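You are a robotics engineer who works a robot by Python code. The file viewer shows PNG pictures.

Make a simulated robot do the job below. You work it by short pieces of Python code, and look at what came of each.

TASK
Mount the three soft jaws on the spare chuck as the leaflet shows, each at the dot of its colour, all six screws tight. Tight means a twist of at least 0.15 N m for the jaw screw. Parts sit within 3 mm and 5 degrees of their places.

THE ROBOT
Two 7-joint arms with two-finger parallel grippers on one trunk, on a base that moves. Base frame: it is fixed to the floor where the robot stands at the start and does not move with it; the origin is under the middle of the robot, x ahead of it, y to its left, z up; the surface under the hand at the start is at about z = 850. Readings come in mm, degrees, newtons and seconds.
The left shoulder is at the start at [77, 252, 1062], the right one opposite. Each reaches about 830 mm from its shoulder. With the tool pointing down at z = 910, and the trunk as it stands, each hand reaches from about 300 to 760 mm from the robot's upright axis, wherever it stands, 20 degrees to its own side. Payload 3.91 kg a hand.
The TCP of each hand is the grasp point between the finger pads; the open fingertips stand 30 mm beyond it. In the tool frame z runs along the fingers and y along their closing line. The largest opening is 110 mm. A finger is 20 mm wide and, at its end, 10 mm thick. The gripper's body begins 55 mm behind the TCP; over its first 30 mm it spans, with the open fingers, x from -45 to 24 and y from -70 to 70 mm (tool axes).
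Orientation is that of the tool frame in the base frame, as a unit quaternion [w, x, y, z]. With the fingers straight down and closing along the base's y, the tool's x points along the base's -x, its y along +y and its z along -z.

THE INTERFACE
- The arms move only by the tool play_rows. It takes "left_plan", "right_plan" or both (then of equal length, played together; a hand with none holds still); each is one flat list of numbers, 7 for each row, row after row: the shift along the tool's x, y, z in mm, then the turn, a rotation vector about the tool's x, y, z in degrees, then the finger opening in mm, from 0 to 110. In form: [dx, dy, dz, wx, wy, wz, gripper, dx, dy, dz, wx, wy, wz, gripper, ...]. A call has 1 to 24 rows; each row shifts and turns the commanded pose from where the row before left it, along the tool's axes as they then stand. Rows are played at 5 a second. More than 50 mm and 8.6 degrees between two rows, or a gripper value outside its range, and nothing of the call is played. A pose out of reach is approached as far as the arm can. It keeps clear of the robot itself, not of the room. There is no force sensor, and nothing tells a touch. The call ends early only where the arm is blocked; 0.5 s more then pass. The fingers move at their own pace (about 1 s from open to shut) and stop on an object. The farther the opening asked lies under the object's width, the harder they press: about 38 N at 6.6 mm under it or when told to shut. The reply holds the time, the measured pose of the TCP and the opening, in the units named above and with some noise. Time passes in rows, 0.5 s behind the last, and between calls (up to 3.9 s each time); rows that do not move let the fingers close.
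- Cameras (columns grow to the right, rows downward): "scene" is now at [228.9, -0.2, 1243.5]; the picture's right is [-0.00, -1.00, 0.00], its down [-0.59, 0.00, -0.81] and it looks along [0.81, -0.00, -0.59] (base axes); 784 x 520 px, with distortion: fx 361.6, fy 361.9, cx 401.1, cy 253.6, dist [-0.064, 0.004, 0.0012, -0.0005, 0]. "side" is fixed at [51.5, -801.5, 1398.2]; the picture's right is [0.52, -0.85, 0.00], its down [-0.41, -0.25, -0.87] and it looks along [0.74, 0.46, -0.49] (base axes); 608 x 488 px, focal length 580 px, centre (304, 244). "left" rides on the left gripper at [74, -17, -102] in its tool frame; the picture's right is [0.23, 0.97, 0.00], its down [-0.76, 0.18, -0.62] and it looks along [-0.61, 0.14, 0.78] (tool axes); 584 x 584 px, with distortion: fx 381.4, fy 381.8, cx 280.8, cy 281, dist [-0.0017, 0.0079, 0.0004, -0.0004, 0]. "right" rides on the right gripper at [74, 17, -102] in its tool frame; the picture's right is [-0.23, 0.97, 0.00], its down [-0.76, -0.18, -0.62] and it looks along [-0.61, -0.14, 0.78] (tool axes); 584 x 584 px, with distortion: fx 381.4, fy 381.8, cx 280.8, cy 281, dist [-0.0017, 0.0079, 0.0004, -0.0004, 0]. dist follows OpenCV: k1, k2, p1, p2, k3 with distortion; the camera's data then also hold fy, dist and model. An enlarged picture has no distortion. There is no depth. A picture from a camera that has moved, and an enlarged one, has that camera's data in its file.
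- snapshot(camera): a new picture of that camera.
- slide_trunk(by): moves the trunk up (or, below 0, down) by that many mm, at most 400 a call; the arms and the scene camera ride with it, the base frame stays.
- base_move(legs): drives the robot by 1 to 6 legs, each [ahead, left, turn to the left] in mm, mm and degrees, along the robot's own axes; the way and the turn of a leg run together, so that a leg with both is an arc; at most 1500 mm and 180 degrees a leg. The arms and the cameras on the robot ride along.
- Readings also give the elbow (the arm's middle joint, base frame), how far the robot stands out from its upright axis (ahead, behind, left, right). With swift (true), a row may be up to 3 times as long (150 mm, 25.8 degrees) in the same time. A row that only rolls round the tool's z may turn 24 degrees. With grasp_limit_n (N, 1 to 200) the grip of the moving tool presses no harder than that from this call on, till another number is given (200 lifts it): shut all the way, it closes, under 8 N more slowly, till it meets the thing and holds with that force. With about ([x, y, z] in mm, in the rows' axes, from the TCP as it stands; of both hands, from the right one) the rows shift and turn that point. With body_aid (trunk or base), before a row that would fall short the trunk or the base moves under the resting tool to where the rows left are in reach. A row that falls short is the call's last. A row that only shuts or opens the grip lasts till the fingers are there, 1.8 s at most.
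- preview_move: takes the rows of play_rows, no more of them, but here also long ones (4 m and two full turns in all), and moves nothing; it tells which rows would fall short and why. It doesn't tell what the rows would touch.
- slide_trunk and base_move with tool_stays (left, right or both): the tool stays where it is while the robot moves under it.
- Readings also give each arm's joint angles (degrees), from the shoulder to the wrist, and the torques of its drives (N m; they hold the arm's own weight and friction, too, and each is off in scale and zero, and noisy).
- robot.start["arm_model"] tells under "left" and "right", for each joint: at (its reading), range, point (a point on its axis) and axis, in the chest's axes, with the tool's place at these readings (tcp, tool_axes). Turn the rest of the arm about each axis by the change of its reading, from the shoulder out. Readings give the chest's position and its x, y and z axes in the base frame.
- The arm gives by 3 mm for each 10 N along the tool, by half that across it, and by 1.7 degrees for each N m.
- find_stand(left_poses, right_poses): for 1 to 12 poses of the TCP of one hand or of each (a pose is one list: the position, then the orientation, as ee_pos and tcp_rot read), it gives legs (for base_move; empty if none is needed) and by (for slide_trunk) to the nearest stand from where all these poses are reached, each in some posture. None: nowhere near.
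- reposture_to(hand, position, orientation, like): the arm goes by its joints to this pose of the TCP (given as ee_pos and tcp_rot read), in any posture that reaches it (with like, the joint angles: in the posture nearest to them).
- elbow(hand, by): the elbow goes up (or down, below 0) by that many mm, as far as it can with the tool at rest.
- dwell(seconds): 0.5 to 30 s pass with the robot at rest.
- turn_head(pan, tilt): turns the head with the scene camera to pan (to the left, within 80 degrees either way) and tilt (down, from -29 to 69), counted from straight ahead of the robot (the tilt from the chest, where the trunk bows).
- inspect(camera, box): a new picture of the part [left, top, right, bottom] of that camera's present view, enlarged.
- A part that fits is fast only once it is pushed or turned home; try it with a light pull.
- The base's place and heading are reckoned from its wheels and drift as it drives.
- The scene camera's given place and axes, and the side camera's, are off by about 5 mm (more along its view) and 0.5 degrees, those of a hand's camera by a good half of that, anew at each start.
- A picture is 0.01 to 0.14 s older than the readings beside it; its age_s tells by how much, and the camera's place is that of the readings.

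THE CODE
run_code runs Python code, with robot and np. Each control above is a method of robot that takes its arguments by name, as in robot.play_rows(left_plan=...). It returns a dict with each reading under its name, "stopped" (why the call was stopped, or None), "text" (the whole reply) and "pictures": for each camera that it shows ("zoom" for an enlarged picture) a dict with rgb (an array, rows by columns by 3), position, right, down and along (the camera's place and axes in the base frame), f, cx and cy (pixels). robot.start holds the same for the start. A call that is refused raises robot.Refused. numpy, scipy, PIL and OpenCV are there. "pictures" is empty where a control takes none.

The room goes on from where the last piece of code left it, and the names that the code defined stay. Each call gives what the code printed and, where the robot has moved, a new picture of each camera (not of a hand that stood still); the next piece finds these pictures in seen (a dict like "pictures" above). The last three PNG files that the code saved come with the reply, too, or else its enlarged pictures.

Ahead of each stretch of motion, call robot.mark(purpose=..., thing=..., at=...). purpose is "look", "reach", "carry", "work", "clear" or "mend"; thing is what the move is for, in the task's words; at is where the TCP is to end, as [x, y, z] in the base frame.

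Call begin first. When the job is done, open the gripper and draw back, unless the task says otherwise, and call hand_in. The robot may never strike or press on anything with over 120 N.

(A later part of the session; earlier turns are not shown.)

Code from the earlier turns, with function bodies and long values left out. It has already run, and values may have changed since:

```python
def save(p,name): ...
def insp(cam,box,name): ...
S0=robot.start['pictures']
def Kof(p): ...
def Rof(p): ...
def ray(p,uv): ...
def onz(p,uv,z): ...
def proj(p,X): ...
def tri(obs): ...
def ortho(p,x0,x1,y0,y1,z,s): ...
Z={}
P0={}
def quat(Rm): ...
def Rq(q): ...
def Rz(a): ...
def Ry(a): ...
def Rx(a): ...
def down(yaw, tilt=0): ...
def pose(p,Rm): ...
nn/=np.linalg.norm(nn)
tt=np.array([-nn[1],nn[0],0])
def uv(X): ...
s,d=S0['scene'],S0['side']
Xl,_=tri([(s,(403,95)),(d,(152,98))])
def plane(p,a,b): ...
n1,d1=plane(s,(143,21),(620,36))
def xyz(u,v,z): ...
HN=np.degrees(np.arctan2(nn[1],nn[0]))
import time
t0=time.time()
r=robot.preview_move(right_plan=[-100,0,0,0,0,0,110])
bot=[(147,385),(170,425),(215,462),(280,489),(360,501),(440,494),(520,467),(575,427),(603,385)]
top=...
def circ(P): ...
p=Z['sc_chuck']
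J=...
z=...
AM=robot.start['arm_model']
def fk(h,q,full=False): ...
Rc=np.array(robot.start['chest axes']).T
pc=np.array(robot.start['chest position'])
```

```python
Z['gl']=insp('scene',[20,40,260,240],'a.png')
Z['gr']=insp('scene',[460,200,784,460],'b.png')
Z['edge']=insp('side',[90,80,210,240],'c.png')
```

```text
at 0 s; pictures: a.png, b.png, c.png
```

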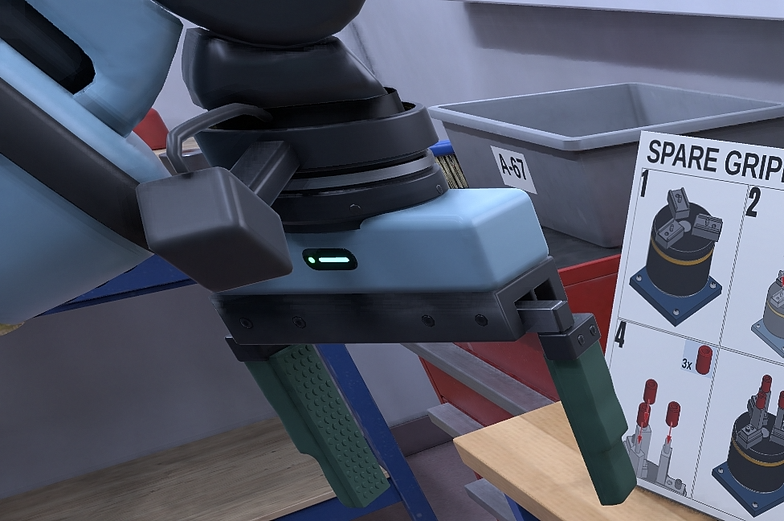

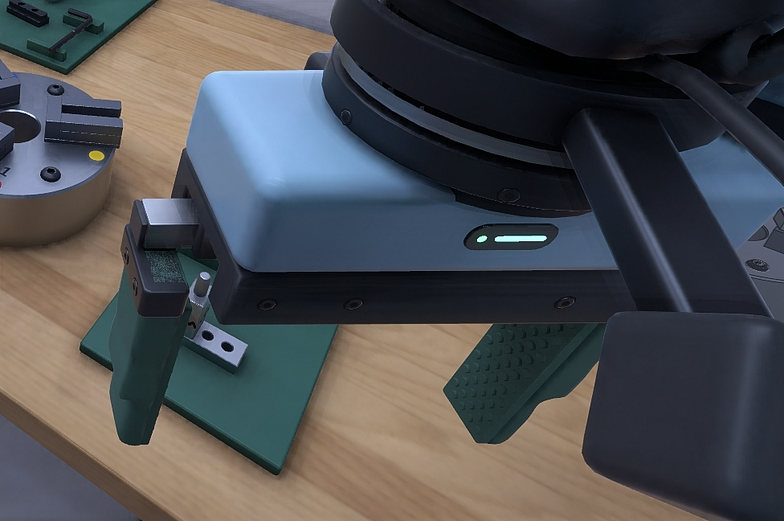

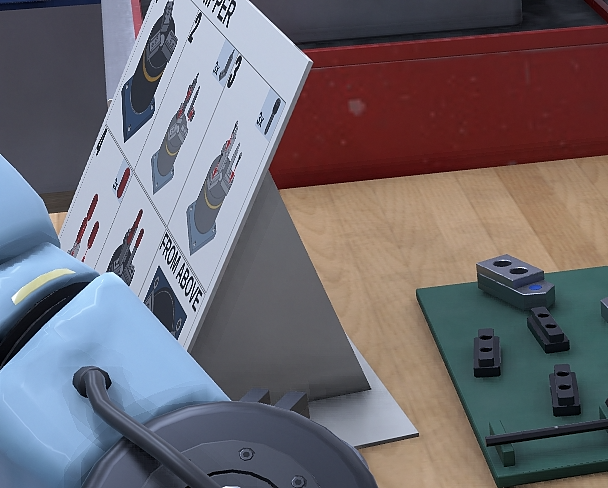

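```python
Z['f1']=insp('right',[0,200,200,400],'a.png')
Z['f2']=insp('right',[384,130,584,330],'b.png')
Z['lf']=insp('scene',[320,80,440,290],'c.png')
for k in ('f1','f2'): print({a:b for a,b in Z[k].items() if a!='rgb'})
print(S0['right']['right'].tolist(),S0['right']['down'].tolist(),S0['right']['along'].tolist())
for i in range(4):
    r=robot.snapshot(camera='right');print(r.keys());print(r['pictures']['right']['position'],r['pictures']['right']['along'].tolist())
```

```text
{'position': array([ 271. , -105.7, 1148.5]), 'right': array([0.23, 0.97, 0.  ]), 'down': array([ 0.76, -0.18,  0.62]), 'along': array([ 0.61, -0.14, -0.78]), 'f': 1115.1, 'cx': 819.6, 'cy': 236.5, 'age_s': 0.043}
{'position': array([ 271. , -105.7, 1148.5]), 'right': array([0.23, 0.97, 0.  ]), 'down': array([ 0.76, -0.18,  0.62]), 'along': array([ 0.61, -0.14, -0.78]), 'f': 1114.2, 'cx': -301.2, 'cy': 441.0, 'age_s': 0.043}
[0.2264, 0.974, 0.002] [0.7609, -0.1782, 0.6239] [0.608, -0.1397, -0.7815]
dict_keys(['stopped', 'text', 'taken', 'pictures'])
[ 271.  -105.7 1148.5] [0.608, -0.1397, -0.7815]
dict_keys(['stopped', 'text', 'taken', 'pictures'])
[ 271.  -105.7 1148.5] [0.608, -0.1397, -0.7815]
dict_keys(['stopped', 'text', 'taken', 'pictures'])
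[ 271.  -105.7 1148.5] [0.608, -0.1397, -0.7815]
dict_keys(['stopped', 'text', 'taken', 'pictures'])
[ 271.  -105.7 1148.5] [0.608, -0.1397, -0.7815]
at 0 s; pictures: a.png, b.png, c.png
```

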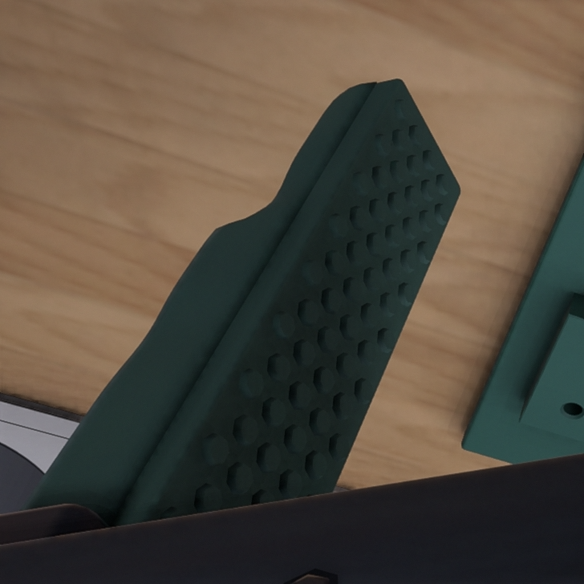

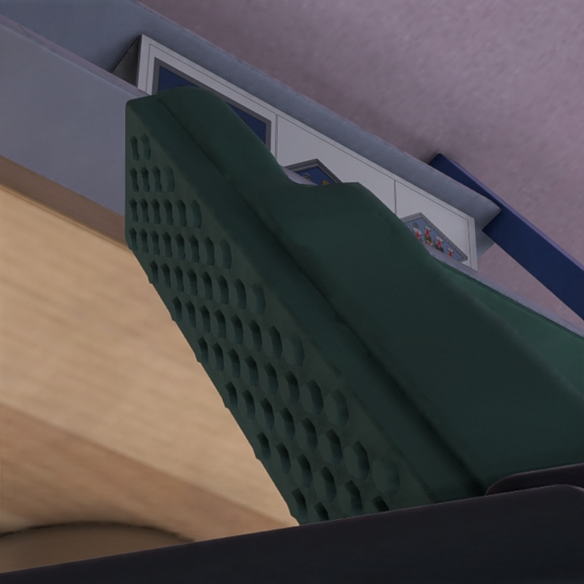

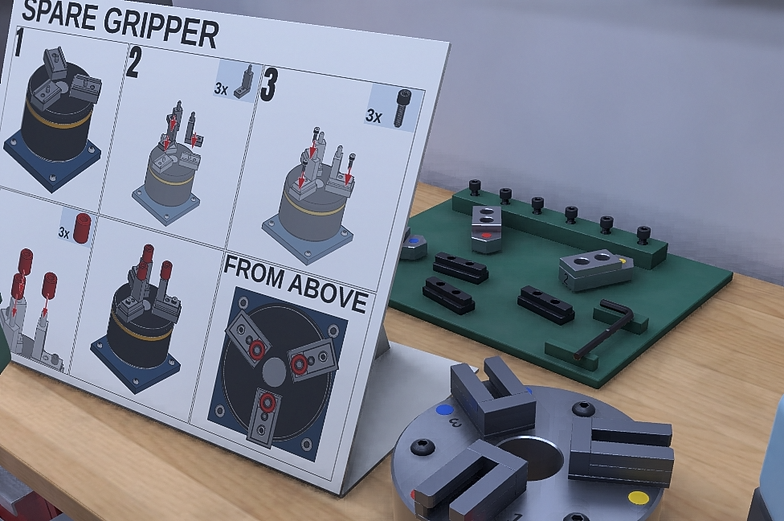

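```python
st=robot.start
Pr=np.array(st['right_ee_pos']);Rr=Rq(st['right_tcp_rot']);Pl=np.array(st['left_ee_pos']);Rl=Rq(st['left_tcp_rot'])
def tool(X,P,Rm): return (np.array(X)-P)@Rm
def onplane(p,uv_,X0,n):
    v=ray(p,uv_);o=np.array(p['position'],float);t=((np.array(X0)-o)@n)/(v@n);return o+v*np.asarray(t)[...,None]
print('rail',tool(onz(Z['gr'],[(222,323),(600,323)],Pr[2]+55),Pr,Rr))
print('tips',tool(onz(Z['gr'],[(150,443),(118,440),(475,442),(443,390)],Pr[2]-30),Pr,Rr))
print('left rail',tool(onz(Z['gl'],[(232,343),(521,340)],Pl[2]+55),Pl,Rl))
print('left tips',tool(onz(Z['gl'],[(355,508),(388,485),(605,505),(635,488)],Pl[2]-30),Pl,Rl))
print('cam tips',tool(onz(Z['f1'],[(398,80),(461,190)],Pr[2]-30),Pr,Rr),tool(onz(Z['f2'],[(127,102),(127,245)],Pr[2]-30),Pr,Rr))
for x in (22,24): print('left body front',tool(onplane(Z['gl'],[(232,343),(521,340),(500,292),(215,298),(465,222),(205,240)],Pl+Rl@[x,0,0],Rl[:,0]),Pl,Rl))
print('left cam',tool(onplane(Z['gl'],[(135,185),(230,172),(290,230),(290,270),(215,293),(150,248)],Pl+Rl@[82,0,0],Rl[:,0]),Pl,Rl))
print('left wrist',tool(onplane(Z['gl'],[(200,140),(437,120),(185,80),(383,85),(445,190),(362,10)],Pl,Rl[:,0]),Pl,Rl))
print('cam in tool',tool(S0['right']['position'],Pr,Rr),Rr.T@Rof(S0['right']))
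print('cam in tool',tool(S0['left']['position'],Pl,Rl),Rl.T@Rof(S0['left']))
print(st['text'])
```

```text
rail [[ 14.23  53.96 -55.  ]
 [ 14.51 -41.7  -55.  ]]
tips [[  2.1   53.98  30.  ]
 [  1.04  64.81  30.  ]
 [  2.09 -58.34  30.  ]
 [-16.99 -58.86  30.  ]]
left rail [[ 22.54  47.77 -55.  ]
 [ 19.88 -61.89 -55.  ]]
left tips [[  8.6   51.45  30.  ]
 [-11.37  48.96  30.  ]
 [  6.41 -62.08  30.  ]
 [ -8.32 -70.08  30.  ]]
cam tips [[  9.68 -56.46  30.  ]
 [ -9.52 -55.93  30.  ]] [[  9.72  56.37  30.  ]
 [-10.47  56.52  30.  ]]
left body front [[ 22.    48.32 -54.78]
 [ 22.   -63.28 -55.86]
 [ 22.   -62.44 -74.52]
 [ 22.    44.5  -72.37]
 [ 22.   -59.77 -99.55]
 [ 22.    35.67 -93.42]]
left body front [[  24.     46.29  -55.6 ]
 [  24.    -64.59  -56.67]
 [  24.    -63.76  -75.21]
 [  24.     42.49  -73.07]
 [  24.    -61.1  -100.07]
 [  24.     33.72  -93.99]]
left cam [[  82.    -12.36 -125.3 ]
 [  82.    -40.61 -128.64]
 [  82.    -48.81 -113.19]
 [  82.    -42.71 -101.8 ]
 [  82.    -16.67  -94.98]
 [  82.     -5.64 -108.17]]
left wrist [[   0.     38.12 -122.12]
 [   0.    -49.55 -128.53]
 [   0.     31.98 -140.99]
 [   0.    -35.57 -139.45]
 [   0.    -42.42 -105.17]
 [   0.    -38.9  -161.3 ]]
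cam in tool [  72.9   17.  -102.3] [[-0.23 -0.76 -0.61]
 [ 0.97 -0.18 -0.14]
 [-0.   -0.62  0.78]]
cam in tool [  75.   -16.6 -104.2] [[ 0.23 -0.76 -0.61]
 [ 0.97  0.18  0.14]
 [-0.   -0.62  0.78]]
clock: 0.0
left_ee_pos: [559.0, 264.8, 1062.8]
left_tcp_rot: [0.0, 0.0, 1.0, 0.0]
left_finger_gap: 110.2
left_joint angles: [132.6, 39.8, -72.1, 83.2, 95.6, -115.2, 46.0]
left_joint torques: [16.51, -3.75, 6.21, -0.74, -0.24, -0.03, 0.11]
left_elbow: [346.4, 442.5, 1122.9]
right_ee_pos: [343.9, -122.7, 1046.2]
right_tcp_rot: [0.0, 0.0, 1.0, 0.0]
right_finger_gap: 110.2
right_joint angles: [125.4, 29.6, -57.4, 126.1, -66.0, 115.2, -77.3]
right_joint torques: [18.51, -0.15, 4.88, -3.79, -0.11, -0.06, -0.06]
right_elbow: [377.3, -393.0, 1093.0]
trunk travel left (down, up): [-325.0, 189.0]
robot x, y, heading: [1.1, -0.0, 0.1]
stands out: [612.0, 311.0, 519.0, 469.0]
chest position: [59.8, 0.2, 1073.4]
chest axes: [[0.8457, 0.0, -0.5337], [0.0, 1.0, 0.0], [0.5337, 0.0, 0.8457]]
head pan, tilt: [-0.2, 36.3]
at 0 s; pictures: none, as the robot has not moved
```

```python
src=r'''
import numpy as np
from scipy.spatial.transform import Rotation as R
def _c(a): a=np.radians(a); return np.cos(a),np.sin(a)
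def Rx(a): c,s=_c(a); return np.array([[1,0,0],[0,c,-s],[0,s,c]])
def Ry(a): c,s=_c(a); return np.array([[c,0,s],[0,1,0],[-s,0,c]])
def Rz(a): c,s=_c(a); return np.array([[c,-s,0],[s,c,0],[0,0,1]])
RD=np.diag([-1.,1,-1])
E0=np.array([30,0,-332.8]);F0=np.array([-30,0,-307.2])
LIM=np.array([[-66,170],[-23,147],[-147,147],[2,144],[-164,164],[-115,115],[-172,172.]])
def sg(h): return 1 if h=='left' else -1
def fka(h,q,pc,Rc):
    s=sg(h);S=pc+Rc@np.array([20,252*s,0.])
    R3=Rc@Ry(-q[0])@Rx(s*q[1])@Rz(s*q[2]);E=S+R3@E0
    R4=R3@Ry(-q[3]);W=E+R4@F0
    R7=R4@Rz(s*q[4])@Ry(-q[5])@Rz(s*q[6]);Rt=R7@RD
    return S,E,W,W+Rt[:,2]*190,Rt,R3,R4
_q4=np.linspace(11,160,600);_d=np.array([np.linalg.norm(E0+Ry(-a)@F0) for a in _q4])
def ika(h,P,Rt,pc,Rc,phis):
    s=sg(h);S=pc+Rc@np.array([20,252*s,0.]);W=P-190*Rt[:,2];d=np.linalg.norm(W-S)
    if d>_d[0] or d<_d[-1]: return []
    q4=np.interp(-d,-_d,_q4);w0=E0+Ry(-q4)@F0;a0=w0/np.linalg.norm(w0)
    b0=E0-a0*(E0@a0);b0/=np.linalg.norm(b0);B0=np.c_[a0,b0,np.cross(a0,b0)]
    a=(W-S)/d;up=np.array([0,0,1.])-a*a[2];up/=np.linalg.norm(up);sd=np.cross(a,up)*(-s)
    out=[]
    for ph in phis:   # 0: elbow up, 90: elbow outward, 180: down
        c,sn=_c(ph);b=c*up+sn*sd;R3=np.c_[a,b,np.cross(a,b)]@B0.T;M=Rc.T@R3
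        x=np.degrees(np.arcsin(np.clip(-M[1,2],-1,1)));y=np.degrees(np.arctan2(M[0,2],M[2,2]));z=np.degrees(np.arctan2(M[1,0],M[1,1]))
        N=(R3@Ry(-q4)).T@Rt@RD
        be=np.degrees(np.arccos(np.clip(N[2,2],-1,1)));al=np.degrees(np.arctan2(N[1,2],N[0,2]));ga=np.degrees(np.arctan2(N[2,1],-N[2,0]))
        for (y_,x_,z_) in ((y,x,z),(y+180,180-x,z+180)):
            for (al_,be_,ga_) in ((al,be,ga),(al+180,-be,ga+180)):
                q=np.array([-y_,s*x_,s*z_,q4,s*al_,-be_,s*ga_]);q=(q+180)%360-180
                m=np.minimum(q-LIM[:,0],LIM[:,1]-q).min()
                if m>-1: out.append((ph,q,m))
    return out
'''
open('kin.py','w').write(src);exec(src)
for h in AM:
    print(fka(h,AM[h]['at'],pc,Rc)[:4])
    o=ika(h,np.array(st[h+'_ee_pos']),Rq(st[h+'_tcp_rot']),pc,Rc,range(0,180,10))
    for x in o: print(x[0],x[1].round(0),round(x[2]))
p=Z['sd_a'];print(uv(onz(p,[(151,87),(192,105)],884.5)))
```

```text
(array([  76.71,  252.2 , 1062.73]), array([ 344.73,  443.11, 1120.85]), array([ 558.55,  264.81, 1254.13]), array([ 558.54,  264.81, 1064.12]))
60 [ 167.   35. -128.   83.  126.  -87.   35.] 3
60 [ 167.   35. -128.   83.  -54.   87. -145.] 3
60 [-13. 145.  52.  83. 126. -87.  35.] 2
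60 [ -13.  145.   52.   83.  -54.   87. -145.] 2
70 [ 160.   38. -116.   83.  119.  -93.   39.] 10
70 [ 160.   38. -116.   83.  -61.   93. -141.] 10
70 [-20. 142.  64.  83. 119. -93.  39.] 5
70 [ -20.  142.   64.   83.  -61.   93. -141.] 5
80 [ 153.   40. -104.   83.  112.  -99.   42.] 16
80 [ 153.   40. -104.   83.  -68.   99. -138.] 16
80 [-27. 140.  76.  83. 112. -99.  42.] 7
80 [ -27.  140.   76.   83.  -68.   99. -138.] 7
90 [ 144.   41.  -91.   83.  105. -105.   44.] 10
90 [ 144.   41.  -91.   83.  -75.  105. -136.] 10
90 [ -36.  139.   89.   83.  105. -105.   44.] 8
90 [ -36.  139.   89.   83.  -75.  105. -136.] 8
100 [ 136.   40.  -78.   83.   98. -112.   46.] 3
100 [ 136.   40.  -78.   83.  -82.  112. -134.] 3
100 [ -44.  140.  102.   83.   98. -112.   46.] 3
100 [ -44.  140.  102.   83.  -82.  112. -134.] 3
(array([  76.71, -251.8 , 1062.73]), array([ 377.1 , -394.47, 1095.52]), array([ 343.94, -122.21, 1237.11]), array([ 344.02, -122.25, 1047.1 ]))
60 [ -8. 145.  71. 126. 130. -79.  80.] 2
60 [  -8.  145.   71.  126.  -50.   79. -100.] 2
70 [162.  37. -97. 126. 126. -86.  86.] 8
70 [162.  37. -97. 126. -54.  86. -94.] 8
70 [-18. 143.  83. 126. 126. -86.  86.] 4
70 [-18. 143.  83. 126. -54.  86. -94.] 4
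80 [151.  37. -86. 126. 122. -93.  91.] 18
80 [151.  37. -86. 126. -58.  93. -89.] 18
80 [-29. 143.  94. 126. 122. -93.  91.] 4
80 [-29. 143.  94. 126. -58.  93. -89.] 4
90 [ 141.   36.  -74.  126.  118. -101.   96.] 14
90 [141.  36. -74. 126. -62. 101. -84.] 14
90 [ -39.  144.  106.  126.  118. -101.   96.] 3
90 [-39. 144. 106. 126. -62. 101. -84.] 3
100 [ 131.   33.  -64.  126.  115. -110.  100.] 5
100 [131.  33. -64. 126. -65. 110. -80.] 5
100 [ -49.  147.  116.  126.  115. -110.  100.] 0
100 [-49. 147. 116. 126. -65. 110. -80.] 0
[[769.62 725.5  884.5 ]
 [778.81 706.19 884.5 ]]
at 0 s; pictures: none, as the robot has not moved
```

```python
from scipy.spatial import cKDTree
def quadpts(a,b,c,st=6):
    a,b,c=map(np.array,(a,b,c));n1=int(np.linalg.norm(b-a)/st)+2;n2=int(np.linalg.norm(c-a)/st)+2
    s1,s2=np.meshgrid(np.linspace(0,1,n1),np.linspace(0,1,n2));return a+s1.reshape(-1,1)*(b-a)+s2.reshape(-1,1)*(c-a)
def mkobs(BR=(487,495,855),TR=(628,514,1115),TL=(569,917,1113)):
    BR,TR,TL=map(lambda x:np.array(x,float),(BR,TR,TL));e=(TL-TR)/np.linalg.norm(TL-TR)
    O=[quadpts(TR,BR,TL,4)]
    a=BR+(TR-BR)*0.62+e*50;O.append(quadpts(a,np.array([640,520,855])+e*50,a+e*300))
    O.append(quadpts((842,137,1115),(699,143,855),(847,-277,1115)))
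    O.append(quadpts((973,-300,850),(973,1000,850),(973,-300,1165),10))
    O.append(quadpts((903,30,1165),(903,1000,1165),(973,30,1165),10));O.append(quadpts((903,30,1165),(903,1000,1165),(903,30,1205),10))
    O.append(quadpts((940,30,1205),(940,1000,1205),(940,30,1500),10))
    return np.vstack(O)
OBS=mkobs();KT=cKDTree(OBS)
def boxpts(x0,x1,y0,y1,z0,z1,st=12):
    g=[np.linspace(a,b,max(2,int((b-a)/st)+1)) for a,b in ((x0,x1),(y0,y1),(z0,z1))]
    G=np.array(np.meshgrid(*g,indexing='ij')).reshape(3,-1).T
    m=(np.isin(G[:,0],(x0,x1))*1+np.isin(G[:,1],(y0,y1))+np.isin(G[:,2],(z0,z1)))>=1;return G[m]
def handpts(h,gap=40):
    s_=-sg(h);yy=max(57,gap/2+16)
    return np.vstack([boxpts(-23,23,-57,57,-100,-55),boxpts(-10,10,-yy,yy,-72,-45),boxpts(-46,-23,-20,20,-110,-65),boxpts(58,98,17*s_-22,17*s_+22,-132,-92)])
def clear_hand(h,P,Rt,gap=40):
    X=handpts(h,gap)@Rt.T+P;d=KT.query(X)[0].min()
    c=KT.query(np.array([P-Rt[:,2]*k for k in (115,135,160,190)]))[0]-np.array([46,46,48,52])
    return min(d,c.min()),X[:,2].min()
def clear_arm(S,E,W):
    t=np.linspace(0,1,9)[:,None];A=np.vstack([S+(E-S)*t,E+(W-E)*t]);r=np.r_[np.full(9,58),np.linspace(58,46,9)]
    d=KT.query(A)[0]-r
    zc=np.where(A[:,0]>365-r,A[:,2]-r-np.where(np.hypot(A[:,0]-541,A[:,1]-382)<150,965,np.where(np.hypot(A[:,0]-555,A[:,1]+137)<130,1020,930)),999)
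    return min(d.min(),zc.min())
def chest(u0,v0,hd,dz=0,pit=32.25,cx=59.8):
    Rb=Rz(hd);return np.array([u0,v0,0])+Rb@[cx,0,1073.4+dz],Rb@Ry(pit)
def best(h,P,Rt,pc_,Rc_,phis=range(20,151,10),allq=False):
    res=[]
    for ph,q,m in ika(h,P,Rt,pc_,Rc_,phis):
        if q[1]>110: continue
        S,E,W,*_=fka(h,q,pc_,Rc_);c=clear_arm(S,E,W)
        res.append((min(c/2,m,25),ph,q,m,c))
    res.sort(key=lambda x:-x[0]);return res if allq else (res[0] if res else None)
def tipP(tip,Rt): return np.array(tip,float)-30*Rt[:,2]
CC=np.array([541,382.]);SL={'y':-56,'b':63,'r':183}
def cpos(k,r,z): c,s_=_c(SL[k]);return np.array([CC[0]+r*c,CC[1]+r*s_,z])
T={'nutA':[((783,626,866),94,t) for t in (0,20,35)],'nutB':[((733,600,866),79,t) for t in (0,20,35)],'nutC':[((772,520,866),81,t) for t in (0,20,35)],
'jb':[((776,712,868),115,t) for t in (0,20,35)],'jr':[((866,658,868),36,t) for t in (0,20,35)],'jy':[((848,519,868),-29,t) for t in (0,20,35)],
's0':[((920,715,884),y,t) for y,t in ((30,35),(45,45))],'s5':[((920,508,884),y,t) for y,t in ((30,35),(0,20))],
'key':[((750,444,870),0,0)],
'ib':[(cpos('b',130,915),63,35)],'iy':[(cpos('y',130,915),y,t) for y,t in ((-56,0),(124,0),(124,20))],'ir':[(cpos('r',130,915),y,t) for y,t in ((3,0),(183,0),(3,20))],
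'sr':[(cpos('r',72,950),y,t) for y,t in ((3,0),(30,35),(90,35))],'kr':[(cpos('r',72,1030),30,0)],'ky':[(cpos('y',72,1030),30,0)]}
for k,L in T.items():
    print(k,[(y,t,np.round(clear_hand('right',tipP(p,down(y,t)),down(y,t)))) for p,y,t in L])
for dz,pit in ((0,32.25),(100,22)):
 for hd in (40,70,90):
  for v0 in (150,250,350,450):
    pc_,Rc_=chest(100,v0,hd,dz,pit);row=[]
    for k,L in T.items():
        b=[best('right',tipP(p,down(y,t)),down(y,t),pc_,Rc_) for p,y,t in L]
        row.append(k+':'+'/'.join('x' if x is None else '%d'%x[0] for x in b))
    print(dz,hd,v0,(pc_+Rc_@[20,-252,0])[:2].round(),' '.join(row))
```

```text
nutA [(94, 0, array([ 92., 941.])), (94, 20, array([ 95., 933.])), (94, 35, array([111., 910.]))]
nutB [(79, 0, array([ 68., 941.])), (79, 20, array([ 49., 933.])), (79, 35, array([ 58., 910.]))]
nutC [(81, 0, array([ 95., 941.])), (81, 20, array([103., 933.])), (81, 35, array([124., 910.]))]
jb [(115, 0, array([ 97., 943.])), (115, 20, array([ 79., 935.])), (115, 35, array([ 86., 912.]))]
jr [(36, 0, array([ 34., 943.])), (36, 20, array([ 80., 935.])), (36, 35, array([ 98., 912.]))]
jy [(-29, 0, array([ 43., 943.])), (-29, 20, array([ 99., 935.])), (-29, 35, array([ 84., 912.]))]
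s0 [(30, 35, array([ 50., 928.])), (45, 45, array([ 44., 901.]))]
s5 [(30, 35, array([ 50., 928.])), (0, 20, array([ 42., 951.]))]
key [(0, 0, array([ 66., 945.]))]
ib [(63, 35, array([ 15., 959.]))]
iy [(-56, 0, array([131., 990.])), (124, 0, array([124., 990.])), (124, 20, array([ 78., 982.]))]
ir [(3, 0, array([136., 990.])), (183, 0, array([136., 990.])), (3, 20, array([162., 982.]))]
sr [(3, 0, array([ 109., 1025.])), (30, 35, array([171., 994.])), (90, 35, array([165., 994.]))]
kr [(30, 0, array([ 150., 1105.]))]
ky [(30, 0, array([ 138., 1105.]))]
0 40 150 [321.   6.] nutA:x/x/x nutB:x/x/23 nutC:x/25/25 jb:x/x/x jr:x/x/x jy:x/x/x s0:x/x s5:x/x key:25 ib:25 iy:18/18/11 ir:25/25/21 sr:25/12/7 kr:18 ky:17
0 40 250 [321. 106.] nutA:x/x/25 nutB:x/23/25 nutC:25/25/25 jb:x/x/x jr:x/x/x jy:x/x/15 s0:x/x s5:25/x key:25 ib:20 iy:11/11/20 ir:7/7/3 sr:14/x/x kr:16 ky:11
0 40 350 [321. 206.] nutA:13/25/25 nutB:15/24/25 nutC:25/25/25 jb:x/x/14 jr:x/16/25 jy:24/25/21 s0:x/20 s5:25/24 key:25 ib:6 iy:10/10/17 ir:x/x/x sr:0/x/x kr:7 ky:12
0 40 450 [321. 306.] nutA:22/25/24 nutB:17/22/22 nutC:25/25/25 jb:-1/21/25 jr:x/25/25 jy:24/25/22 s0:19/25 s5:25/24 key:22 ib:x iy:9/9/16 ir:x/x/x sr:x/x/x kr:x ky:5
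0 70 150 [363. 136.] nutA:x/25/25 nutB:17/25/25 nutC:25/25/25 jb:x/x/x jr:x/x/25 jy:24/25/23 s0:x/x s5:25/24 key:25 ib:10 iy:7/7/-14 ir:0/0/x sr:5/x/x kr:8 ky:12
0 70 250 [363. 236.] nutA:25/25/25 nutB:22/25/25 nutC:25/25/25 jb:-3/24/25 jr:x/25/24 jy:24/24/17 s0:23/25 s5:25/24 key:25 ib:x iy:1/1/1 ir:x/x/x sr:x/x/x kr:0 ky:x
0 70 350 [363. 336.] nutA:22/24/25 nutB:22/24/24 nutC:25/25/11 jb:18/22/23 jr:19/24/24 jy:24/24/24 s0:21/23 s5:25/24 key:21 ib:x iy:2/2/12 ir:x/x/x sr:x/x/x kr:x ky:0
0 70 450 [363. 436.] nutA:25/22/12 nutB:20/6/10 nutC:6/6/10 jb:17/24/25 jr:19/24/24 jy:24/22/22 s0:24/25 s5:7/23 key:8 ib:x iy:10/10/10 ir:x/x/x sr:x/x/x kr:x ky:x
0 90 150 [352. 227.] nutA:25/25/25 nutB:22/25/25 nutC:25/25/12 jb:x/21/25 jr:x/25/25 jy:24/25/24 s0:18/25 s5:25/24 key:22 ib:x iy:2/2/2 ir:x/x/x sr:x/x/x kr:2 ky:x
0 90 250 [352. 327.] nutA:25/25/11 nutB:21/6/10 nutC:10/10/11 jb:13/25/25 jr:19/25/25 jy:24/25/25 s0:25/25 s5:8/21 key:12 ib:x iy:4/4/11 ir:x/x/x sr:x/x/x kr:x ky:x
0 90 350 [352. 427.] nutA:7/6/10 nutB:5/6/10 nutC:7/7/9 jb:16/24/11 jr:19/5/10 jy:9/6/10 s0:24/13 s5:8/11 key:9 ib:x iy:10/10/11 ir:x/x/x sr:x/x/x kr:x ky:0
0 90 450 [352. 527.] nutA:6/7/9 nutB:5/7/9 nutC:5/7/9 jb:2/6/10 jr:2/6/10 jy:8/6/9 s0:7/11 s5:8/9 key:5 ib:x iy:10/10/4 ir:x/x/x sr:x/x/x kr:1 ky:0
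100 40 150 [322.   7.] nutA:x/x/x nutB:x/x/25 nutC:x/25/25 jb:x/x/x jr:x/x/x jy:x/x/x s0:x/x s5:x/x key:25 ib:25 iy:25/25/25 ir:25/25/22 sr:25/11/6 kr:25 ky:25
100 40 250 [322. 107.] nutA:x/x/25 nutB:x/22/25 nutC:25/25/25 jb:x/x/x jr:x/x/x jy:x/x/6 s0:x/x s5:25/x key:25 ib:21 iy:16/16/19 ir:5/5/2 sr:10/x/x kr:12 ky:18
100 40 350 [322. 207.] nutA:5/25/25 nutB:13/23/25 nutC:25/25/25 jb:x/x/x jr:x/5/25 jy:24/25/22 s0:x/5 s5:25/24 key:25 ib:7 iy:8/8/16 ir:x/x/x sr:x/x/x kr:x ky:7
100 40 450 [322. 307.] nutA:20/25/25 nutB:16/23/25 nutC:25/25/25 jb:3/15/25 jr:x/25/25 jy:24/25/22 s0:11/25 s5:25/24 key:25 ib:x iy:7/7/19 ir:x/x/x sr:x/x/x kr:x ky:3
100 70 150 [364. 137.] nutA:x/25/25 nutB:14/25/25 nutC:25/25/25 jb:x/x/x jr:x/x/25 jy:24/25/23 s0:x/x s5:25/24 key:25 ib:11 iy:6/6/6 ir:x/x/x sr:1/x/x kr:3 ky:8
100 70 250 [364. 237.] nutA:25/25/25 nutB:22/25/25 nutC:25/25/25 jb:-7/23/25 jr:x/25/25 jy:24/25/25 s0:18/25 s5:25/24 key:25 ib:x iy:0/0/6 ir:x/x/x sr:x/x/x kr:x ky:x
100 70 350 [364. 337.] nutA:25/25/25 nutB:22/24/25 nutC:25/25/25 jb:17/25/25 jr:19/25/25 jy:24/25/24 s0:25/25 s5:25/24 key:25 ib:x iy:0/0/13 ir:x/x/x sr:x/x/x kr:x ky:x
100 70 450 [364. 437.] nutA:25/25/25 nutB:19/22/16 nutC:25/25/17 jb:22/25/25 jr:19/25/25 jy:24/25/23 s0:25/25 s5:25/24 key:21 ib:x iy:8/8/10 ir:x/x/x sr:x/x/x kr:x ky:0
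100 90 150 [352. 228.] nutA:23/25/25 nutB:19/25/25 nutC:25/25/25 jb:x/14/25 jr:x/25/25 jy:24/25/25 s0:6/25 s5:25/24 key:25 ib:0 iy:2/2/6 ir:x/x/x sr:x/x/x kr:x ky:1
100 90 250 [352. 328.] nutA:25/25/25 nutB:20/24/17 nutC:25/24/22 jb:14/25/25 jr:18/25/25 jy:24/25/25 s0:25/25 s5:25/24 key:21 ib:x iy:2/2/13 ir:x/x/x sr:x/x/x kr:x ky:x
100 90 350 [352. 428.] nutA:25/24/19 nutB:16/21/17 nutC:20/17/17 jb:25/25/25 jr:19/25/19 jy:22/21/17 s0:25/25 s5:19/21 key:15 ib:x iy:9/9/10 ir:x/x/x sr:x/x/x kr:x ky:2
100 90 450 [352. 528.] nutA:16/18/18 nutB:7/15/16 nutC:15/15/16 jb:6/18/21 jr:9/21/19 jy:16/18/15 s0:17/18 s5:16/17 key:13 ib:x iy:9/9/9 ir:x/x/x sr:x/x/x kr:x ky:1
at 0 s; pictures: none, as the robot has not moved
```

```python
T2={'nutA':[((783,626,866),y,t) for y,t in ((94,0),(-86,0),(94,30))],'nutB':[((733,600,866),y,t) for y,t in ((79,0),(-101,0),(79,30))],
'jb':[((776,712,868),y,0) for y in (115,-65)],'jr':[((866,658,868),36,t) for t in (0,20)],'jy':[((848,519,868),-29,t) for t in (0,20)],
's0':[((920,715,884),y,t) for y,t in ((0,20),(0,35))],'s5':[((920,508,884),y,t) for y,t in ((-20,20),(-20,35))],
'key':[((750,444,870),0,0)],
'ib':[(cpos('b',130,915),63,35)],'iy':[(cpos('y',130,915),y,t) for y,t in ((-56,0),(124,0))],'ir':[(cpos('r',130,915),y,t) for y,t in ((3,0),(183,0))],
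'sr':[(cpos('r',72,950),y,t) for y,t in ((3,0),(3,20))],'kr':[(cpos('r',72,1030),30,0)],'kb':[(cpos('b',72,1030),30,0)]}
for h,hds in (('left',(-30,-60,-80)),('right',(10,30,60))):
 for dz,pit,cx in ((80,24,45),(170,12,20)):
  for hd in hds:
   for sv in (620,720,800):
    pc_,Rc_=chest(100,0,hd,dz,pit,cx);v0=sv-(pc_+Rc_@[20,252*sg(h),0])[1];pc_[1]+=v0;row=[]
    for k,L in T2.items():
        b=[best(h,tipP(p,down(y,t)),down(y,t),pc_,Rc_,range(0,151,15)) for p,y,t in L]
        row.append(k+':'+'/'.join('x' if x is None else '%d'%x[0] for x in b))
    print(h[0],dz,hd,round(v0),(pc_+Rc_@[20,252*sg(h),0])[:2].round(),' '.join(row))
```

```text
l 80 -30 433 [281. 620.] nutA:0/0/1 nutB:-10/-10/-5 jb:3/3 jr:1/4 jy:4/5 s0:3/-2 s5:5/3 key:6 ib:14 iy:25/25 ir:4/4 sr:10/2 kr:13 kb:16
l 80 -30 533 [281. 720.] nutA:11/11/3 nutB:8/8/0 jb:0/0 jr:3/9 jy:6/9 s0:9/5 s5:6/5 key:6 ib:12 iy:21/21 ir:23/23 sr:25/22 kr:25 kb:25
l 80 -30 613 [281. 800.] nutA:12/12/2 nutB:12/12/-2 jb:9/9 jr:5/5 jy:-11/5 s0:6/9 s5:-5/7 key:1 ib:15 iy:14/14 ir:24/24 sr:25/23 kr:25 kb:25
l 80 -60 549 [350. 620.] nutA:0/0/11 nutB:-22/-22/9 jb:-23/-23 jr:14/18 jy:12/18 s0:-21/-25 s5:13/13 key:19 ib:-10 iy:9/9 ir:0/0 sr:2/x kr:6 kb:9
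l 80 -60 649 [350. 720.] nutA:18/18/-11 nutB:21/21/-8 jb:0/0 jr:10/13 jy:-7/13 s0:15/15 s5:-6/9 key:2 ib:4 iy:19/19 ir:19/19 sr:19/18 kr:24 kb:8
l 80 -60 729 [350. 800.] nutA:13/13/2 nutB:-1/-1/8 jb:18/18 jr:7/-6 jy:2/0 s0:12/12 s5:4/5 key:8 ib:4 iy:12/12 ir:25/25 sr:24/25 kr:25 kb:23
l 80 -80 639 [359. 620.] nutA:-23/-23/-21 nutB:-25/-25/-20 jb:-22/-22 jr:-23/-21 jy:-4/-21 s0:-23/-23 s5:-20/-23 key:-1 ib:-11 iy:8/8 ir:x/x sr:2/x kr:5 kb:7
l 80 -80 739 [359. 720.] nutA:-22/-22/7 nutB:-21/-21/11 jb:-22/-22 jr:-20/-19 jy:8/13 s0:-20/-20 s5:9/9 key:14 ib:-11 iy:7/7 ir:14/14 sr:18/18 kr:10 kb:8
l 80 -80 819 [359. 800.] nutA:13/13/2 nutB:15/15/7 jb:-17/-17 jr:7/8 jy:3/8 s0:-19/-18 s5:4/4 key:-6 ib:3 iy:12/12 ir:16/16 sr:17/19 kr:23 kb:8
l 170 -30 422 [260. 620.] nutA:13/13/5 nutB:8/8/0 jb:11/11 jr:11/11 jy:9/10 s0:11/5 s5:11/8 key:9 ib:14 iy:23/23 ir:9/9 sr:14/7 kr:12 kb:20
l 170 -30 522 [260. 720.] nutA:18/18/8 nutB:13/13/0 jb:16/16 jr:11/14 jy:0/12 s0:16/12 s5:5/8 key:8 ib:19 iy:25/25 ir:25/25 sr:25/25 kr:25 kb:25
l 170 -30 602 [260. 800.] nutA:19/19/-4 nutB:14/14/-3 jb:19/19 jr:1/12 jy:x/8 s0:17/15 s5:x/4 key:-1 ib:21 iy:5/5 ir:25/25 sr:25/25 kr:25 kb:25
l 170 -60 528 [338. 620.] nutA:25/25/24 nutB:25/25/12 jb:25/25 jr:19/25 jy:21/25 s0:24/25 s5:22/25 key:20 ib:2 iy:25/25 ir:3/3 sr:5/1 kr:3 kb:7
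l 170 -60 628 [338. 720.] nutA:25/25/18 nutB:25/25/12 jb:25/25 jr:18/25 jy:20/19 s0:24/25 s5:19/15 key:21 ib:13 iy:20/20 ir:22/22 sr:23/21 kr:22 kb:21
l 170 -60 708 [338. 800.] nutA:21/21/23 nutB:23/23/13 jb:25/25 jr:18/18 jy:24/17 s0:24/25 s5:22/21 key:21 ib:12 iy:24/24 ir:25/25 sr:25/25 kr:25 kb:25
l 170 -80 615 [355. 620.] nutA:-7/-7/25 nutB:-10/-10/14 jb:-12/-12 jr:-2/0 jy:24/25 s0:-5/-17 s5:22/25 key:25 ib:13 iy:25/25 ir:3/3 sr:3/1 kr:2 kb:4
l 170 -80 715 [355. 720.] nutA:25/25/25 nutB:25/25/17 jb:-1/-1 jr:19/25 jy:23/25 s0:0/-6 s5:22/25 key:22 ib:4 iy:20/20 ir:22/22 sr:22/20 kr:21 kb:19
l 170 -80 795 [355. 800.] nutA:25/25/22 nutB:25/25/15 jb:25/25 jr:19/25 jy:23/25 s0:24/25 s5:20/17 key:19 ib:11 iy:22/22 ir:25/25 sr:25/25 kr:25 kb:24
r 80 10 857 [206. 620.] nutA:-2/-2/-8 nutB:-7/-7/5 jb:0/0 jr:x/-10 jy:x/-10 s0:x/-10 s5:x/-16 key:19 ib:25 iy:25/25 ir:11/11 sr:9/10 kr:4 kb:17
r 80 10 957 [206. 720.] nutA:-5/-5/-20 nutB:-16/-16/-8 jb:0/0 jr:x/-14 jy:x/-14 s0:-18/-9 s5:x/-19 key:0 ib:25 iy:25/25 ir:12/12 sr:10/19 kr:5 kb:16
r 80 10 1037 [206. 800.] nutA:-8/-8/x nutB:-17/-17/-18 jb:-1/-1 jr:x/-18 jy:x/-18 s0:x/-12 s5:x/x key:x ib:25 iy:x/x ir:14/14 sr:12/19 kr:6 kb:25
r 80 30 807 [281. 620.] nutA:0/0/10 nutB:-14/-14/10 jb:5/5 jr:0/-3 jy:6/0 s0:3/-1 s5:4/1 key:25 ib:20 iy:14/14 ir:4/4 sr:9/2 kr:4 kb:4
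r 80 30 907 [281. 720.] nutA:-2/-2/-10 nutB:-10/-10/-1 jb:-12/-12 jr:-2/-7 jy:-10/-12 s0:4/-3 s5:-8/-14 key:12 ib:22 iy:16/16 ir:12/12 sr:10/16 kr:3 kb:4
r 80 30 987 [281. 800.] nutA:-5/-5/-14 nutB:5/5/-10 jb:0/0 jr:-5/-11 jy:-14/-6 s0:0/-17 s5:-15/-9 key:0 ib:21 iy:25/25 ir:13/13 sr:11/18 kr:1 kb:2
r 80 60 691 [350. 620.] nutA:1/1/14 nutB:-4/-4/10 jb:18/18 jr:15/11 jy:19/12 s0:16/15 s5:20/15 key:16 ib:10 iy:12/12 ir:0/0 sr:2/x kr:3 kb:3
r 80 60 791 [350. 720.] nutA:-20/-20/0 nutB:-21/-21/1 jb:-24/-24 jr:12/-16 jy:-5/-9 s0:17/7 s5:-8/-9 key:15 ib:16 iy:11/11 ir:5/5 sr:9/7 kr:2 kb:3
r 80 60 871 [350. 800.] nutA:-22/-22/-21 nutB:-18/-18/-12 jb:-20/-20 jr:-22/-21 jy:-23/-17 s0:-21/-22 s5:-22/-19 key:1 ib:15 iy:11/11 ir:11/11 sr:9/13 kr:1 kb:2
r 170 10 861 [183. 620.] nutA:-1/-1/x nutB:-3/-3/0 jb:1/1 jr:x/x jy:x/-10 s0:x/-21 s5:x/x key:12 ib:25 iy:25/25 ir:18/18 sr:25/15 kr:24 kb:25
r 170 10 961 [183. 720.] nutA:-4/-4/x nutB:-6/-6/-14 jb:2/2 jr:x/x jy:x/x s0:x/-13 s5:x/x key:x ib:25 iy:25/25 ir:20/20 sr:25/25 kr:24 kb:25
r 170 10 1041 [183. 800.] nutA:x/x/x nutB:-9/-9/-22 jb:0/0 jr:x/x jy:x/x s0:x/-15 s5:x/x key:x ib:25 iy:x/x ir:22/22 sr:25/25 kr:25 kb:25
r 170 30 818 [260. 620.] nutA:8/8/2 nutB:-1/-1/6 jb:12/12 jr:11/3 jy:8/0 s0:11/6 s5:8/1 key:25 ib:25 iy:22/22 ir:9/9 sr:11/7 kr:3 kb:10
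r 170 30 918 [260. 720.] nutA:4/4/-4 nutB:-5/-5/-4 jb:10/10 jr:11/0 jy:-1/-5 s0:11/4 s5:0/1 key:11 ib:25 iy:25/25 ir:11/11 sr:9/22 kr:2 kb:7
r 170 30 998 [260. 800.] nutA:1/1/-9 nutB:0/0/-16 jb:8/8 jr:1/3 jy:x/-1 s0:9/0 s5:x/-6 key:-2 ib:23 iy:14/14 ir:10/10 sr:9/20 kr:1 kb:5
r 170 60 712 [338. 620.] nutA:25/25/25 nutB:16/16/10 jb:25/25 jr:19/25 jy:24/25 s0:23/25 s5:22/25 key:20 ib:17 iy:10/10 ir:0/0 sr:5/1 kr:0 kb:1
r 170 60 812 [338. 720.] nutA:25/25/25 nutB:0/0/0 jb:25/25 jr:19/25 jy:24/0 s0:24/25 s5:22/25 key:12 ib:23 iy:15/15 ir:7/7 sr:6/10 kr:0 kb:0
r 170 60 892 [338. 800.] nutA:-16/-16/24 nutB:-18/-18/-13 jb:25/25 jr:19/25 jy:21/-17 s0:24/25 s5:22/25 key:0 ib:19 iy:15/15 ir:10/10 sr:7/12 kr:0 kb:0
at 0 s; pictures: none, as the robot has not moved
```

```python
l=S0['left']
for nm,a,b in [('shelf mat',(215,313),(367,287)),('leaflet',(336,463),(243,83)),('leg',(255,404),(346,190)),('leaf2',(255,390),(329,226))]:
    X,r=tri([(s,a),(l,b)]);print(nm,uv(X),r)
robot.mark(purpose='reach',thing='T-nuts',at=[559,265,1235])
r=robot.slide_trunk(by=175);print(r['text'])
```

```text
shelf mat [ 420.19 1141.2   395.6 ] [3.7 3.7]
leaflet [421.66 608.47  97.49] [5.78 5.78]
leg [ 398.99 1107.12  -92.18] [14.52 14.52]
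leaf2 [ 495.21 1222.76 -157.83] [31.74 31.74]
clock: 2.7
left_ee_pos: [560.8, 265.2, 1236.7]
left_tcp_rot: [-0.003, -0.001, 1.0, -0.001]
left_finger_gap: 110.2
left_joint angles: [109.8, 30.8, -70.0, 64.9, 86.5, -115.3, 34.6]
left_joint torques: [17.91, -3.43, 5.07, 0.38, -0.25, 0.06, 0.09]
left_elbow: [316.5, 397.5, 1298.3]
right_ee_pos: [345.4, -121.1, 1220.5]
right_tcp_rot: [-0.003, 0.0, 1.0, -0.001]
right_finger_gap: 110.2
right_joint angles: [103.8, 30.1, -61.6, 116.2, -73.6, 115.4, -89.6]
right_joint torques: [19.98, -0.61, 5.4, -2.2, -0.14, -0.09, -0.11]
right_elbow: [318.1, -397.6, 1270.2]
trunk travel left (down, up): [-500.0, 14.0]
robot x, y, heading: [1.3, -0.0, 0.1]
stands out: [614.0, 280.0, 475.0, 470.0]
chest position: [-0.4, -0.4, 1246.8]
chest axes: [[0.9805, 0.0, -0.1966], [0.0, 1.0, -0.0001], [0.1966, 0.0001, 0.9805]]
head pan, tilt: [-0.2, 36.4]
at 3 s; pictures: scene, right, left, side
```

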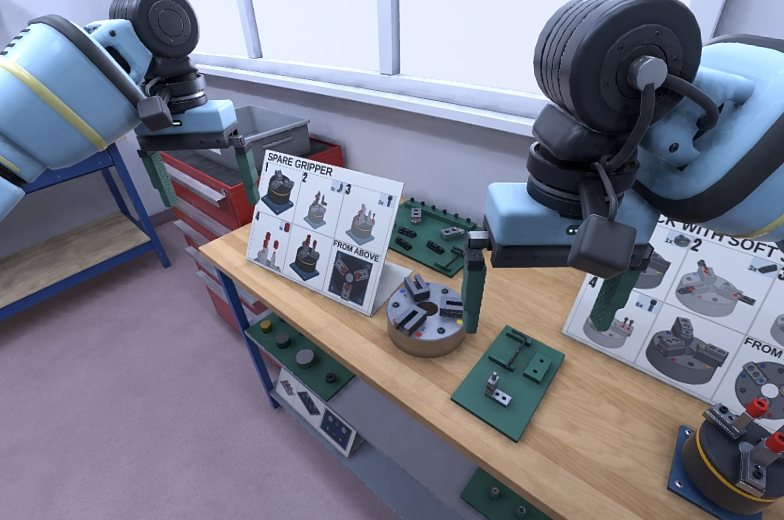

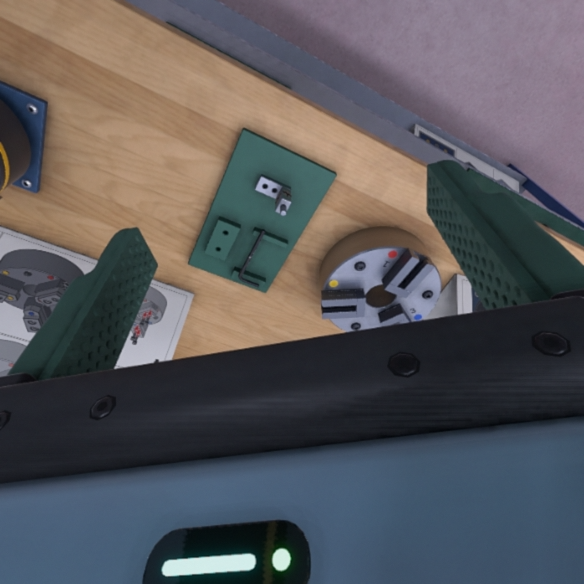

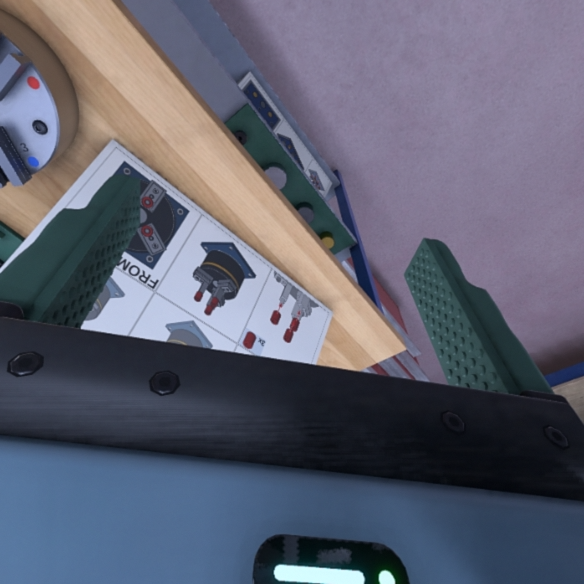

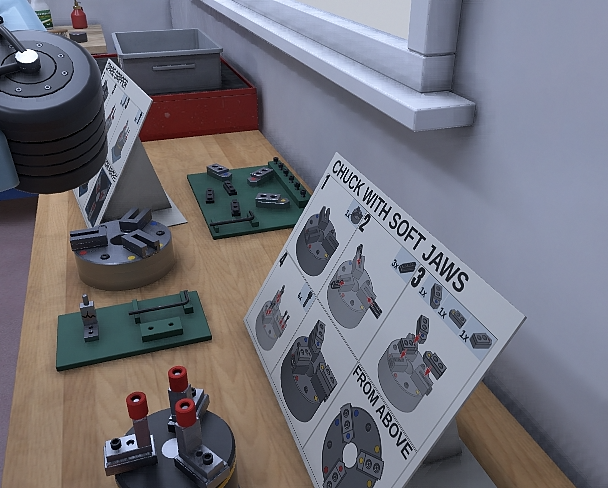

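```python
S1=dict(seen);st1=r
Z['sd_chuck']=insp('side',[62,200,182,296],'a.png')
Z['sc1_chuck']=insp('scene',[375,265,480,360],'b.png')
Z['r1_chuck']=insp('right',[315,225,445,355],'c.png')
```

```text
at 3 s; pictures: a.png, b.png, c.png
```

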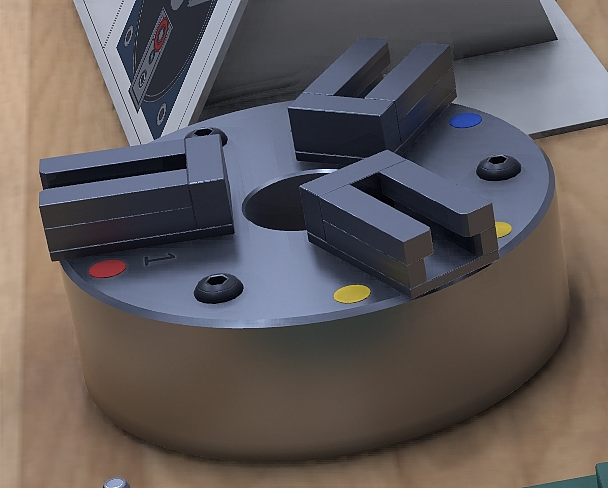

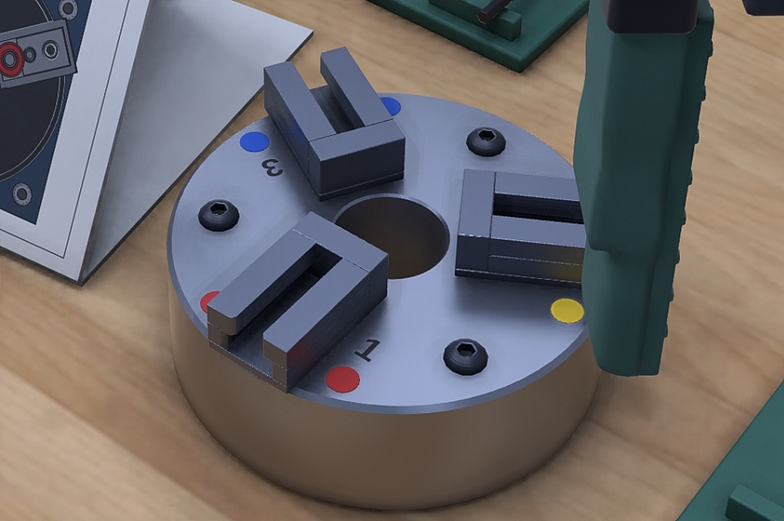

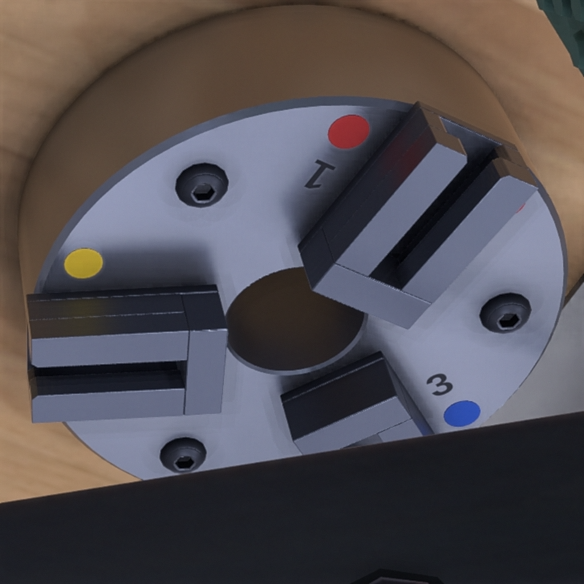

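```python
z=insp('scene',[630,240,784,430],'a.png')
Z['sc1_parts']=insp('scene',[385,195,485,280],'b.png')
Z['sd_slot']=insp('side',[100,205,170,262],'c.png')
```

```text
at 3 s; pictures: a.png, b.png, c.png
```

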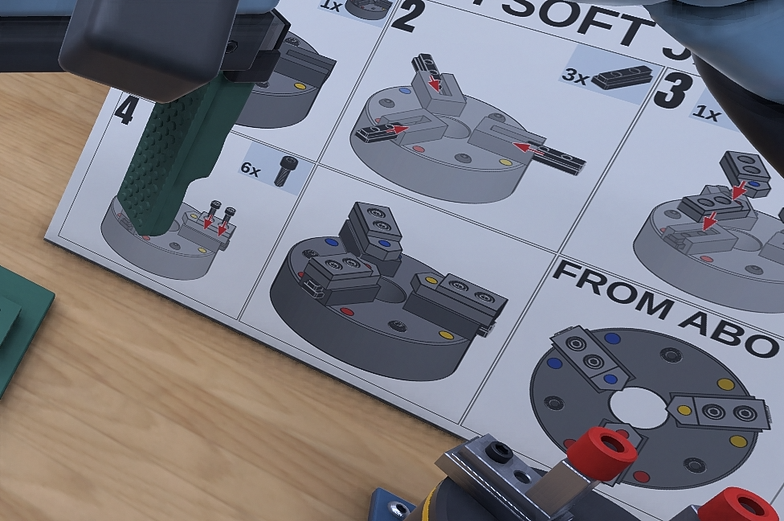

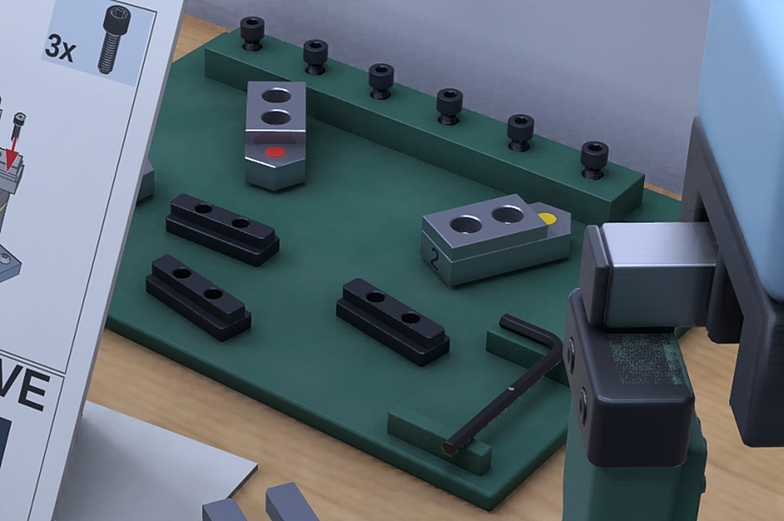

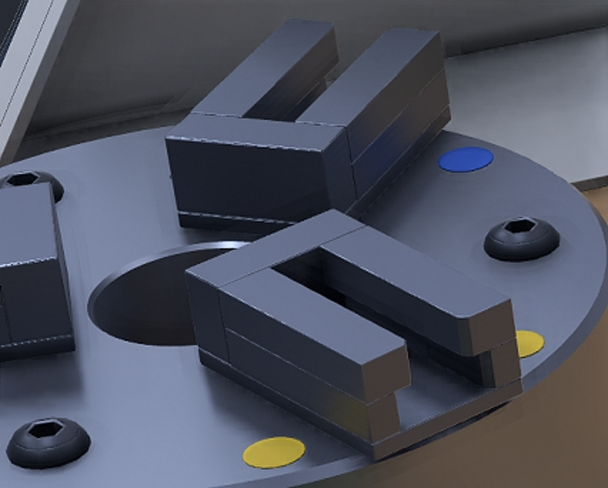

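```python
def rd(r,h='left'): return np.array(r[h+'_ee_pos']),Rq(r[h+'_tcp_rot'])
def fkr(r,h='left'):
    return fka(h,r[h+'_joint angles'],np.array(r['chest position']),np.array(r['chest axes']).T)
for i in range(4):
    r=robot.dwell(seconds=0.5);p=robot.snapshot(camera='left')['pictures']['left'];q=robot.snapshot(camera='scene')['pictures']['scene']
    P,Rm=rd(r);print(r['clock'],P,r['left_tcp_rot'],fkr(r)[3],p['position'],p['along'].tolist(),tool(p['position'],P,Rm),r['left_joint torques'],r['chest position'],q['position'])
```

```text
3.2 [ 559.9  265.5 1237.4] [-0.002, -0.001, 1.0, -0.001] [ 559.19  264.34 1237.16] [ 486.7  247.2 1341.3] [0.6039, 0.1415, -0.7844] [  73.65  -18.36 -103.57] [18.98, -2.7, 5.7, 0.54, -0.13, -0.1, 0.18] [-1.8, -0.4, 1248.8] [ 124.3   -0.2 1440.5]
3.8 [ 559.7  264.9 1237.3] [-0.002, -0.001, 1.0, -0.001] [ 558.89  264.34 1238.32] [ 486.3  247.2 1341.8] [0.6045, 0.1412, -0.7839] [  73.85  -17.76 -104.17] [19.05, -3.0, 5.52, 0.53, -0.2, -0.06, 0.15] [-2.1, -0.4, 1248.9] [ 124.    -0.2 1440.5]
4.3 [ 559.6  264.9 1237.6] [-0.002, -0.001, 1.0, -0.001] [ 558.83  264.34 1238.38] [ 485.9  247.2 1341.4] [0.6046, 0.1409, -0.784] [  74.15  -17.76 -103.47] [18.86, -3.05, 5.4, 0.3, -0.2, -0.03, 0.14] [-2.2, -0.4, 1248.9] [ 123.9   -0.2 1440.5]
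4.8 [ 559.5  264.9 1237.7] [-0.002, -0.001, 1.0, -0.001] [ 558.83  264.34 1238.38] [ 485.8  247.2 1341.6] [0.6048, 0.141, -0.7838] [  74.15  -17.76 -103.57] [18.94, -3.2, 5.45, 0.36, -0.18, -0.03, 0.12] [-2.2, -0.4, 1248.9] [ 123.8   -0.2 1440.6]
at 5 s; pictures: scene, side
```

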